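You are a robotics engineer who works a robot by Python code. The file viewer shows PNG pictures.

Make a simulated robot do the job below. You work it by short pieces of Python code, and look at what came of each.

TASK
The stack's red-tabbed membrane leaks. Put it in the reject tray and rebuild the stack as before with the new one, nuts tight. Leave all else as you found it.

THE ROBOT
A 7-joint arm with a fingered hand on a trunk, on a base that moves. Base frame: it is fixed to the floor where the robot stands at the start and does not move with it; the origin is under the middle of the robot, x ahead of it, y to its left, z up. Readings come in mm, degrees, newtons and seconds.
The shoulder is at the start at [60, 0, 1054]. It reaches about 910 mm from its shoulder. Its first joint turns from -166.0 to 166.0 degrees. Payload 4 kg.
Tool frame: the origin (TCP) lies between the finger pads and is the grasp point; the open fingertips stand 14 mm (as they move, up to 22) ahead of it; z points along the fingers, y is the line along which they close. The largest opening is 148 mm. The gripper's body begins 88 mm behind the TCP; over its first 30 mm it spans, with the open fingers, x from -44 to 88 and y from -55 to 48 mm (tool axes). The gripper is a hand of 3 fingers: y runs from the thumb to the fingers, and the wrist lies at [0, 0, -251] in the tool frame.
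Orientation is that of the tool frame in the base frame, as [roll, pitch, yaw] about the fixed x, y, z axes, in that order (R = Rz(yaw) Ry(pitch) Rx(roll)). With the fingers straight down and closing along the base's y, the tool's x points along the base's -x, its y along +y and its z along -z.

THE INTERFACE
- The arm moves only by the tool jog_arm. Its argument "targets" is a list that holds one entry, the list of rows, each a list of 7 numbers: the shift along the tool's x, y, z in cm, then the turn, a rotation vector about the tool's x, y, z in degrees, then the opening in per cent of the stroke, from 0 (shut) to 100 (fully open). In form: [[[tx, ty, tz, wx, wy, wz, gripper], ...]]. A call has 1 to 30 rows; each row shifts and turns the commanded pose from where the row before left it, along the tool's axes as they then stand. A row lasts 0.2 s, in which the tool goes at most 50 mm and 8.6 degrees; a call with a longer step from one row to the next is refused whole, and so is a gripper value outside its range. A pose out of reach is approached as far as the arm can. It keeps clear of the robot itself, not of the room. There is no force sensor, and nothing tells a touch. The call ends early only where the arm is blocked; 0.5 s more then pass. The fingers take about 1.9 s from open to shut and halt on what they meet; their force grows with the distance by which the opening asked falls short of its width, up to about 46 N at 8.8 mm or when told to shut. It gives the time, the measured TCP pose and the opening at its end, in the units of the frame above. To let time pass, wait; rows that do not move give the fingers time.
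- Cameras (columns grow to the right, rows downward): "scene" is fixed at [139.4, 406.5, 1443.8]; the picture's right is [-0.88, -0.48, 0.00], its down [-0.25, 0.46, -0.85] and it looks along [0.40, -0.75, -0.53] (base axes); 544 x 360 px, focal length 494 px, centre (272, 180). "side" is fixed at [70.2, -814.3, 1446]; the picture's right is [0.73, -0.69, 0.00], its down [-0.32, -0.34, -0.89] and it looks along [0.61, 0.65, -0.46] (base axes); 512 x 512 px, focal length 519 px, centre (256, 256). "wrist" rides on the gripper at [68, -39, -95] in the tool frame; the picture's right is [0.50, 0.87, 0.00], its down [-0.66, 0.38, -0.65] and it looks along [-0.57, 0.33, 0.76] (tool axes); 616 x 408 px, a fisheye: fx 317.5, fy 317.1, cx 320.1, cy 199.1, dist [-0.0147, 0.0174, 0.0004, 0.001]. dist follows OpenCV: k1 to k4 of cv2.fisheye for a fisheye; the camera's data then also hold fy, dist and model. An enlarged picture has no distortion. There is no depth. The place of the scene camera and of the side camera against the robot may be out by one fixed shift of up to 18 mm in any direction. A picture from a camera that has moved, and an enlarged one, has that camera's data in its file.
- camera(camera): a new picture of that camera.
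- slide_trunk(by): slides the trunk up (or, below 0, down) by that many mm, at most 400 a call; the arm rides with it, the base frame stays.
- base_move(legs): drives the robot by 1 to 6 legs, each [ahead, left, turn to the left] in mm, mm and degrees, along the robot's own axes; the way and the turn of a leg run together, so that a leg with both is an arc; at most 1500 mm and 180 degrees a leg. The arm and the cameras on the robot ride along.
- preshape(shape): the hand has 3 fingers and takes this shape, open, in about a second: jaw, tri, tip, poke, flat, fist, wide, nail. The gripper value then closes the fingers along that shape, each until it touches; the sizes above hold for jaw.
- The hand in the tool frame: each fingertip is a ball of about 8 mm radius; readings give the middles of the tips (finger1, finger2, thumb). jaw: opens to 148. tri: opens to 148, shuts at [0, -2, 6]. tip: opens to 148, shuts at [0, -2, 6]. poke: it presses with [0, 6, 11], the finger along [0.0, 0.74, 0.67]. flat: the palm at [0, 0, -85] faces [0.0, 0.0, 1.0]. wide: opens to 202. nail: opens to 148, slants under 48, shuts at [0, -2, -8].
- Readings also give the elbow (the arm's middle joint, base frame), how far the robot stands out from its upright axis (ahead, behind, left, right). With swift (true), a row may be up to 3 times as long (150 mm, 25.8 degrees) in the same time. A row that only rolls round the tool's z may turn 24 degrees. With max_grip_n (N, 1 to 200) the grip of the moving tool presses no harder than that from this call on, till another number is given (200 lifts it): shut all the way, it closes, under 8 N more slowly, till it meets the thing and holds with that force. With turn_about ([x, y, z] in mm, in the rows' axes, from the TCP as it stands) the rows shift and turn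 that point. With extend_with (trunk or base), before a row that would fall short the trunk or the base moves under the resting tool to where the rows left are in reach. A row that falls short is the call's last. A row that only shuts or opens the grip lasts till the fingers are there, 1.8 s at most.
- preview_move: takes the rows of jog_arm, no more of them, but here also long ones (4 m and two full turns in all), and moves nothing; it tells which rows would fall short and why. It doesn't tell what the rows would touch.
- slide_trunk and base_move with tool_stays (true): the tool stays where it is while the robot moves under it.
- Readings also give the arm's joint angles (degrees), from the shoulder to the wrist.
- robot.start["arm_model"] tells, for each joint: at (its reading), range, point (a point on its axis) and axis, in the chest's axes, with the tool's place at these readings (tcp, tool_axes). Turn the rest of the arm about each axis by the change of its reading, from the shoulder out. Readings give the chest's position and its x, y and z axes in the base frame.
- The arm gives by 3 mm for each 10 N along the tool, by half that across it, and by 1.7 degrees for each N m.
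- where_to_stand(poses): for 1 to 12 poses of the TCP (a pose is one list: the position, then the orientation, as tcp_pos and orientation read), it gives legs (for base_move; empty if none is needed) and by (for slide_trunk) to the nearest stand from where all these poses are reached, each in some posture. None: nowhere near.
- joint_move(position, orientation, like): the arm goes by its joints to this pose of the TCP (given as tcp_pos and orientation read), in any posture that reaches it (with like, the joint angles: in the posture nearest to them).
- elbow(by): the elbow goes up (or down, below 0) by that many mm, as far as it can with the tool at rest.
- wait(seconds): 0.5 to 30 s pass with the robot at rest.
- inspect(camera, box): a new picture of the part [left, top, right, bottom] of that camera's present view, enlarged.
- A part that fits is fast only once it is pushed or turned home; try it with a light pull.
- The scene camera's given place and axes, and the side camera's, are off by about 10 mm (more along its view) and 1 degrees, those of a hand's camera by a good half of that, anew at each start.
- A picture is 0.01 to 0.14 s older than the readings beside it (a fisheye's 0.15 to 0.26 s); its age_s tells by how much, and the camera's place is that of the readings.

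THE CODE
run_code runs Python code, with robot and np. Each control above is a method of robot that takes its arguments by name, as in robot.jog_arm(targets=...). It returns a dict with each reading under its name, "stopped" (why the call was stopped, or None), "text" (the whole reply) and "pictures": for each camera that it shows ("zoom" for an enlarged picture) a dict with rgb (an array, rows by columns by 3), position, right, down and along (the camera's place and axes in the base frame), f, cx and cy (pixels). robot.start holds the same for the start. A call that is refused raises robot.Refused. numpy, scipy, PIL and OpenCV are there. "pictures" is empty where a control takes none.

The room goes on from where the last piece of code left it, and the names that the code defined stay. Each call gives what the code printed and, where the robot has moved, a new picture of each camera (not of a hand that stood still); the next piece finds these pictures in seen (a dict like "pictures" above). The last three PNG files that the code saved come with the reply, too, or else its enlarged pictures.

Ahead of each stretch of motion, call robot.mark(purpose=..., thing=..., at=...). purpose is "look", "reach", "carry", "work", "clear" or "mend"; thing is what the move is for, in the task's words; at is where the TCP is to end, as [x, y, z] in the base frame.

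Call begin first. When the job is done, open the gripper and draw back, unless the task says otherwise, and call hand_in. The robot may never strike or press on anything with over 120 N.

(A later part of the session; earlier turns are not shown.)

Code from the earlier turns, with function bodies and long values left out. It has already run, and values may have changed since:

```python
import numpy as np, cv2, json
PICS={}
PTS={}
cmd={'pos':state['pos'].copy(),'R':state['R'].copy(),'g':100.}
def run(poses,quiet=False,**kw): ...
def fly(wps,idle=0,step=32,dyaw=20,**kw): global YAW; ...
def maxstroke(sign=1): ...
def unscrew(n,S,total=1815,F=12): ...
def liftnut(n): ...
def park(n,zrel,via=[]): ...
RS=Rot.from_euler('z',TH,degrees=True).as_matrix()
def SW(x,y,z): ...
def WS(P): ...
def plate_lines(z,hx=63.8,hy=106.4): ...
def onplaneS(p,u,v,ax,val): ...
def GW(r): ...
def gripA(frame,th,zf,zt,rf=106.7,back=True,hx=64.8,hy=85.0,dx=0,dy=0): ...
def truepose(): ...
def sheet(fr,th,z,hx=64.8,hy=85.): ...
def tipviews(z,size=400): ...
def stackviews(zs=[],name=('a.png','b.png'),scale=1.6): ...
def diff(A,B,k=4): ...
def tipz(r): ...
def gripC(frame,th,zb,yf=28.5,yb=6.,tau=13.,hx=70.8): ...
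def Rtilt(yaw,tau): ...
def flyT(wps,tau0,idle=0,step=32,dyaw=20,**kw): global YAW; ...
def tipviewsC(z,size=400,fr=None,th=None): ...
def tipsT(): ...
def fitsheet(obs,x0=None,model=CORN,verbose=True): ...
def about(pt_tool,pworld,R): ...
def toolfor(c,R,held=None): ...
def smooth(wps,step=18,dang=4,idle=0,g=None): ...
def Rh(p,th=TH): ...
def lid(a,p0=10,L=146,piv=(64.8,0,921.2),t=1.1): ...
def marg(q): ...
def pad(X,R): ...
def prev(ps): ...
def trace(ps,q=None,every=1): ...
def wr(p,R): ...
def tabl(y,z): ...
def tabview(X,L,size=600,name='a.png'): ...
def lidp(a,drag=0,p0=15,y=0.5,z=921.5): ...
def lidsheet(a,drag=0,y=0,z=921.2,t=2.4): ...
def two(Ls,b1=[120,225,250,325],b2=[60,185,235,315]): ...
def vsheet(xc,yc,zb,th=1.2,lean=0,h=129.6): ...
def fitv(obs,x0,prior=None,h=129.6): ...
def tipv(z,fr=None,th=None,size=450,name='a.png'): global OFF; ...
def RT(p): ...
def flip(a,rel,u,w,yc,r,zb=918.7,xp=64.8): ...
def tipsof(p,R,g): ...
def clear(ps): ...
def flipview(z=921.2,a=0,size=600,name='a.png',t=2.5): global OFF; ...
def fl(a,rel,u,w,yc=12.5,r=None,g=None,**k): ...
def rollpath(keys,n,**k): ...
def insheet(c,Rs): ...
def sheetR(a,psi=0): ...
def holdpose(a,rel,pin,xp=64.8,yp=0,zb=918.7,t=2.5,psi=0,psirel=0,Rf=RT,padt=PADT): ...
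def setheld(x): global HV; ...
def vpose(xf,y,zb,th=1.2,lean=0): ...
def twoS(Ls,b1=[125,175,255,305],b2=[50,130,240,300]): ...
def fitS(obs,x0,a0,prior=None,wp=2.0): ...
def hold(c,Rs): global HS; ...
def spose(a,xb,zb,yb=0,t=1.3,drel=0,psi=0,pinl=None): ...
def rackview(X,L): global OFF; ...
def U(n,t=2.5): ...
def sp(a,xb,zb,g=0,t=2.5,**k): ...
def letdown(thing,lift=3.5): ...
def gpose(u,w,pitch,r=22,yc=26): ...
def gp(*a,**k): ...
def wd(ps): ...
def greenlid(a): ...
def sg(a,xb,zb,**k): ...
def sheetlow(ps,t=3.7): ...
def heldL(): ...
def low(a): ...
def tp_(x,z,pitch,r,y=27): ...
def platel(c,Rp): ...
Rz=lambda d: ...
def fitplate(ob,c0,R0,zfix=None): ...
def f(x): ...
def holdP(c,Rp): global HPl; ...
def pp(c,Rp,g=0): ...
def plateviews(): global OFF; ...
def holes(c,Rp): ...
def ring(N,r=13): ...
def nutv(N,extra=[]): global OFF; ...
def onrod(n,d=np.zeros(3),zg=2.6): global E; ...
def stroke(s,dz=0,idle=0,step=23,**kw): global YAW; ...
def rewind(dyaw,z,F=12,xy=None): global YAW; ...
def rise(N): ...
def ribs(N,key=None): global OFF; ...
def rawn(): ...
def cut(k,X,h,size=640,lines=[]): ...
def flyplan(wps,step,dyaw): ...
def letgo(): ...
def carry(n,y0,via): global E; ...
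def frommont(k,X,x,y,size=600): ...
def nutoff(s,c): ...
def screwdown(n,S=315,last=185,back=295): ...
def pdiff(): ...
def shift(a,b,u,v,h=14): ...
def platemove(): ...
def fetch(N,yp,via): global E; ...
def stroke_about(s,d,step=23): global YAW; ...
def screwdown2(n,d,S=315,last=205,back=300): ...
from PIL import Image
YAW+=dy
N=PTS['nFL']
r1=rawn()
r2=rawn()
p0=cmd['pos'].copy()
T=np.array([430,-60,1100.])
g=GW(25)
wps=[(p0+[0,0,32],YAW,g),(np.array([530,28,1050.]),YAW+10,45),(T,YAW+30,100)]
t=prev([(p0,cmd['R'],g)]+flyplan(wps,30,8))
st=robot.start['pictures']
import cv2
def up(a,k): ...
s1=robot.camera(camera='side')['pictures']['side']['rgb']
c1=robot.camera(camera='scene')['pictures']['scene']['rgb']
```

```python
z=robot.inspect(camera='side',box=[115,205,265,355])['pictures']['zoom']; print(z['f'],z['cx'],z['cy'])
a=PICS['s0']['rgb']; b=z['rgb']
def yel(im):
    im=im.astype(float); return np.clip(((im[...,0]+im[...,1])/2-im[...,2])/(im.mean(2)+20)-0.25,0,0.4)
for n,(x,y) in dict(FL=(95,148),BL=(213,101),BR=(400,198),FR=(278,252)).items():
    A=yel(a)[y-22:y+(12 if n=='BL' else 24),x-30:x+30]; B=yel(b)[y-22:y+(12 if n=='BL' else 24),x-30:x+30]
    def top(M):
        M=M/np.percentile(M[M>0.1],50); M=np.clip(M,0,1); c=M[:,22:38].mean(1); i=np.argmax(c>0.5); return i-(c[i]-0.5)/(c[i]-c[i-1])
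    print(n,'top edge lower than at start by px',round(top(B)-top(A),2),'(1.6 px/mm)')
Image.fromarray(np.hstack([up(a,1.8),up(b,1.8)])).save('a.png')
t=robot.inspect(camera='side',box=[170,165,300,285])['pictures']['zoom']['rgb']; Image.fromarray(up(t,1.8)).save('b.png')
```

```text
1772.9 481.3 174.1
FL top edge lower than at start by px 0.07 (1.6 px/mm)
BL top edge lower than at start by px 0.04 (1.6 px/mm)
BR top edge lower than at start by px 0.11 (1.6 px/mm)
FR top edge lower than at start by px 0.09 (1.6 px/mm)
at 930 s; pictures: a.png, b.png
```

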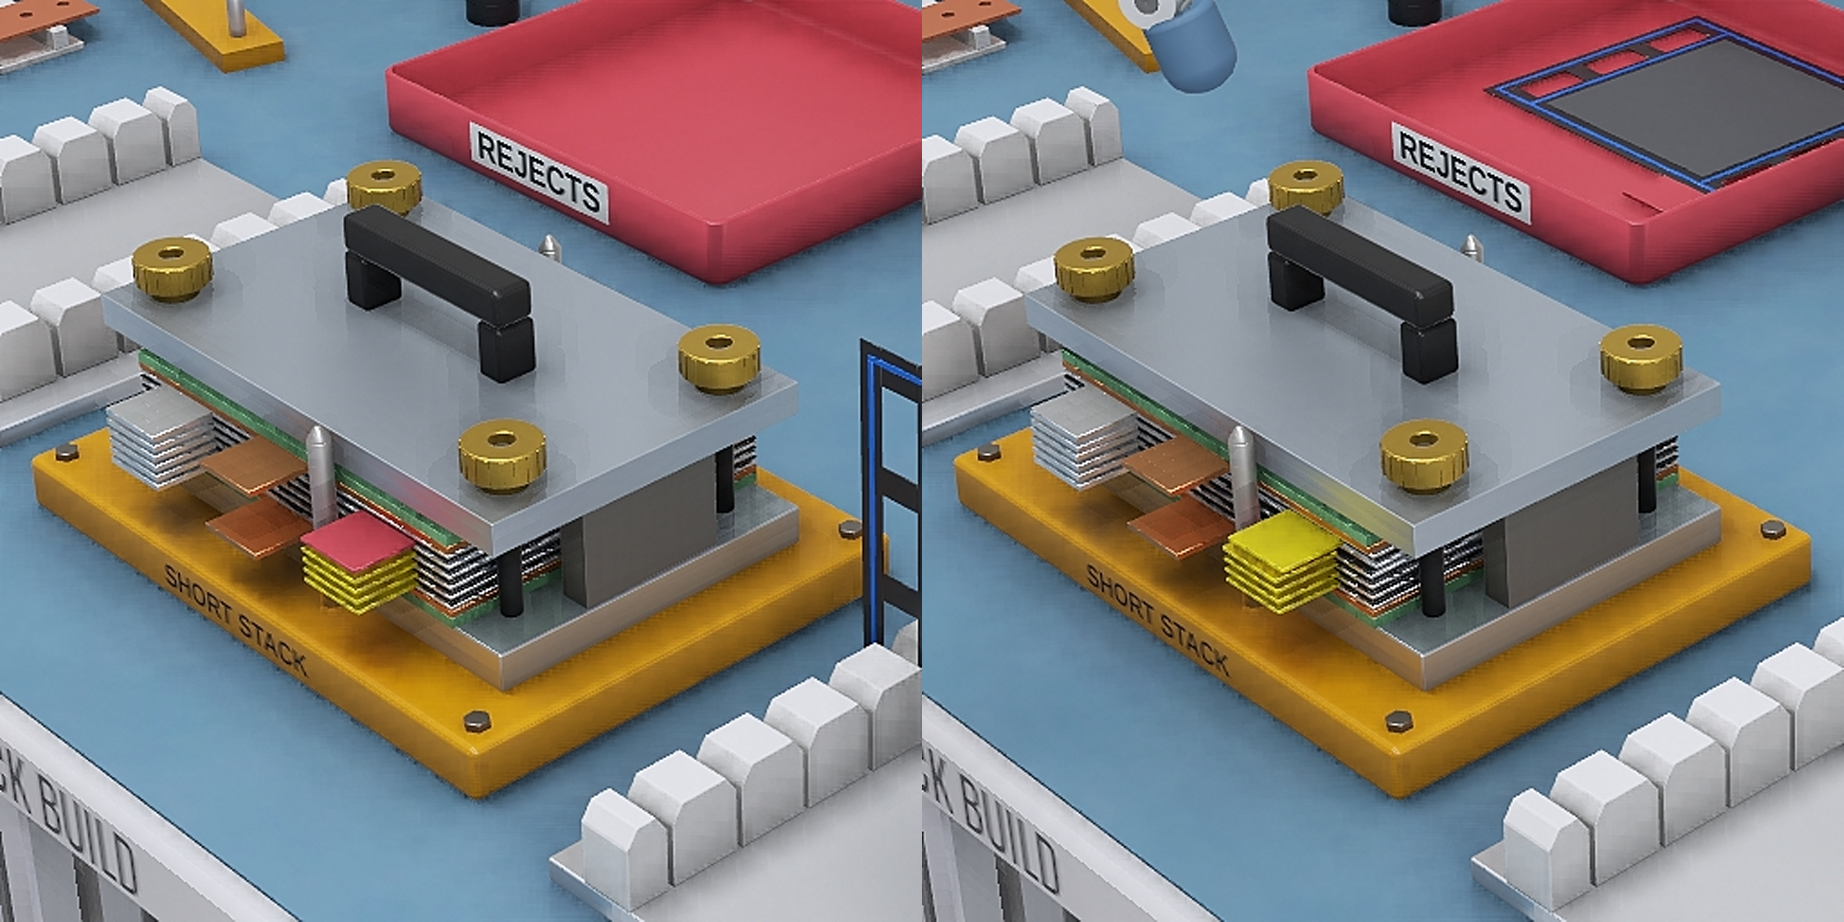

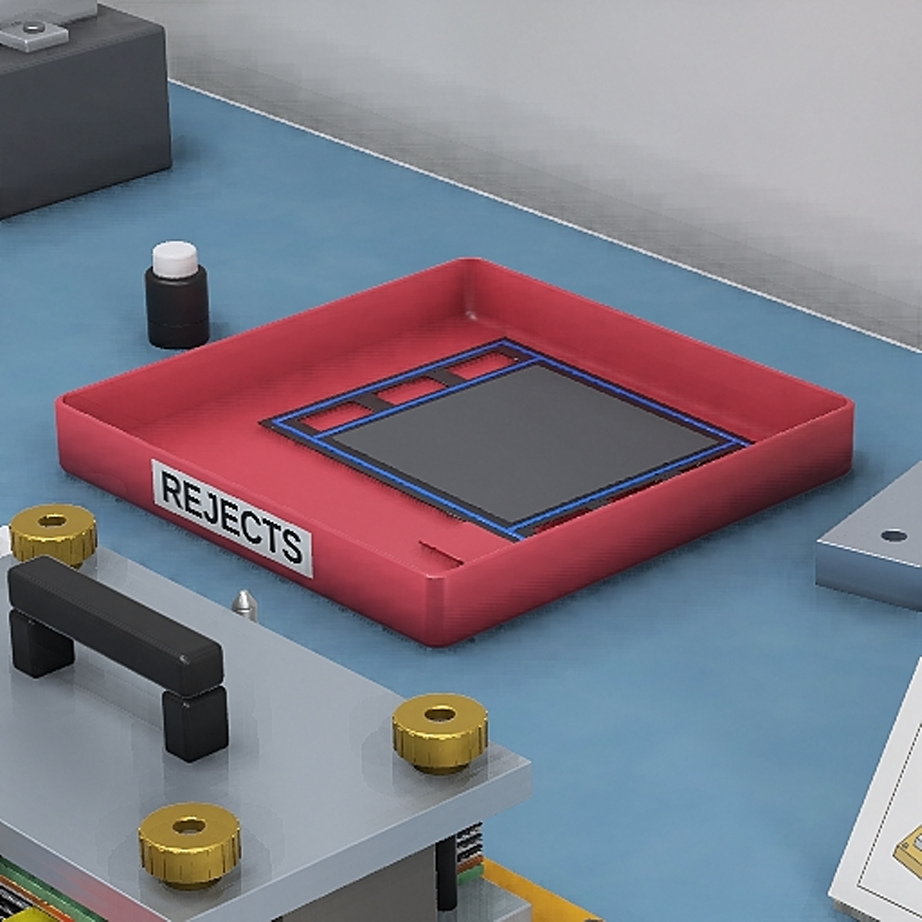

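```python
from scipy import ndimage as ndi, optimize as opt
def reg(A,B,x,y,hw,h0,h1):
    fa=ndi.gaussian_filter(A,1.0); fb=ndi.gaussian_filter(B,1.0)
    yy,xx=np.mgrid[y-h0:y+h1,x-hw:x+hw].astype(float)
    ra=fa[y-h0:y+h1,x-hw:x+hw]
    def res(p): return (p[2]*ndi.map_coordinates(fb,[yy+p[1],xx+p[0]],order=3)+p[3]-ra).ravel()
    return opt.least_squares(res,[0.1,0.1,1,0]).x[:2]
ch=lambda im:(im[...,0].astype(float)+im[...,1])/2-im[...,2]
bs=[robot.inspect(camera='side',box=[115,205,265,355])['pictures']['zoom']['rgb'] for _ in range(3)]
B=np.mean([ch(x) for x in bs],0); A=ch(PICS['s0']['rgb'])
for n,(x,y) in dict(FL=(95,148),BL=(213,101),BR=(400,198),FR=(278,252)).items():
    print(n,np.round(reg(A,B,x,y,28,20,11 if n=='BL' else 24)/1.6,2),'mm (right, down)')
g=lambda im:im.astype(float).mean(2)
print('base corner',np.round(reg(g(PICS['s0']['rgb']),g(bs[0]),265,410,25,25,40)/1.6,2))
for k in ['s0h','c0','c0h']: print(k,PICS[k]['rgb'].shape,PICS[k]['f'],PICS[k]['cx'],PICS[k]['cy'])
```

```text
FL [0.02 0.02] mm (right, down)
BL [-0.03  0.04] mm (right, down)
BR [-0.01  0.06] mm (right, down)
FR [0.02 0.05] mm (right, down)
base corner [-0.01  0.06]
s0h (512, 512, 3) 1969.8 970.9 155.5
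c0 (360, 544, 3) 1047.3 551.5 10.6
c0h (360, 544, 3) 1369.5 -96.3 249.2
at 930 s; pictures: 2001_zoom.png, 2002_zoom.png, 2003_zoom.png
```

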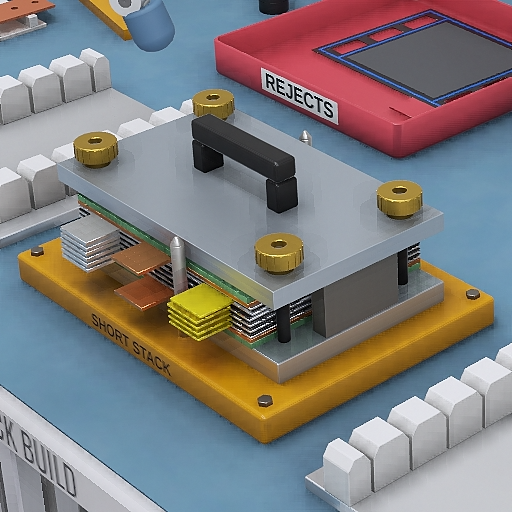

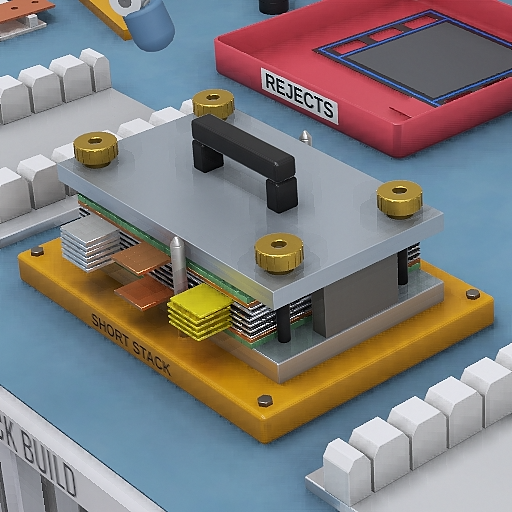

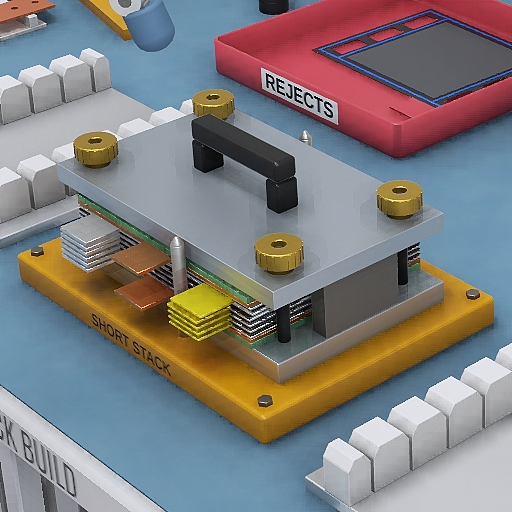

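Request:
hand_in()

```text
Handed in.
```

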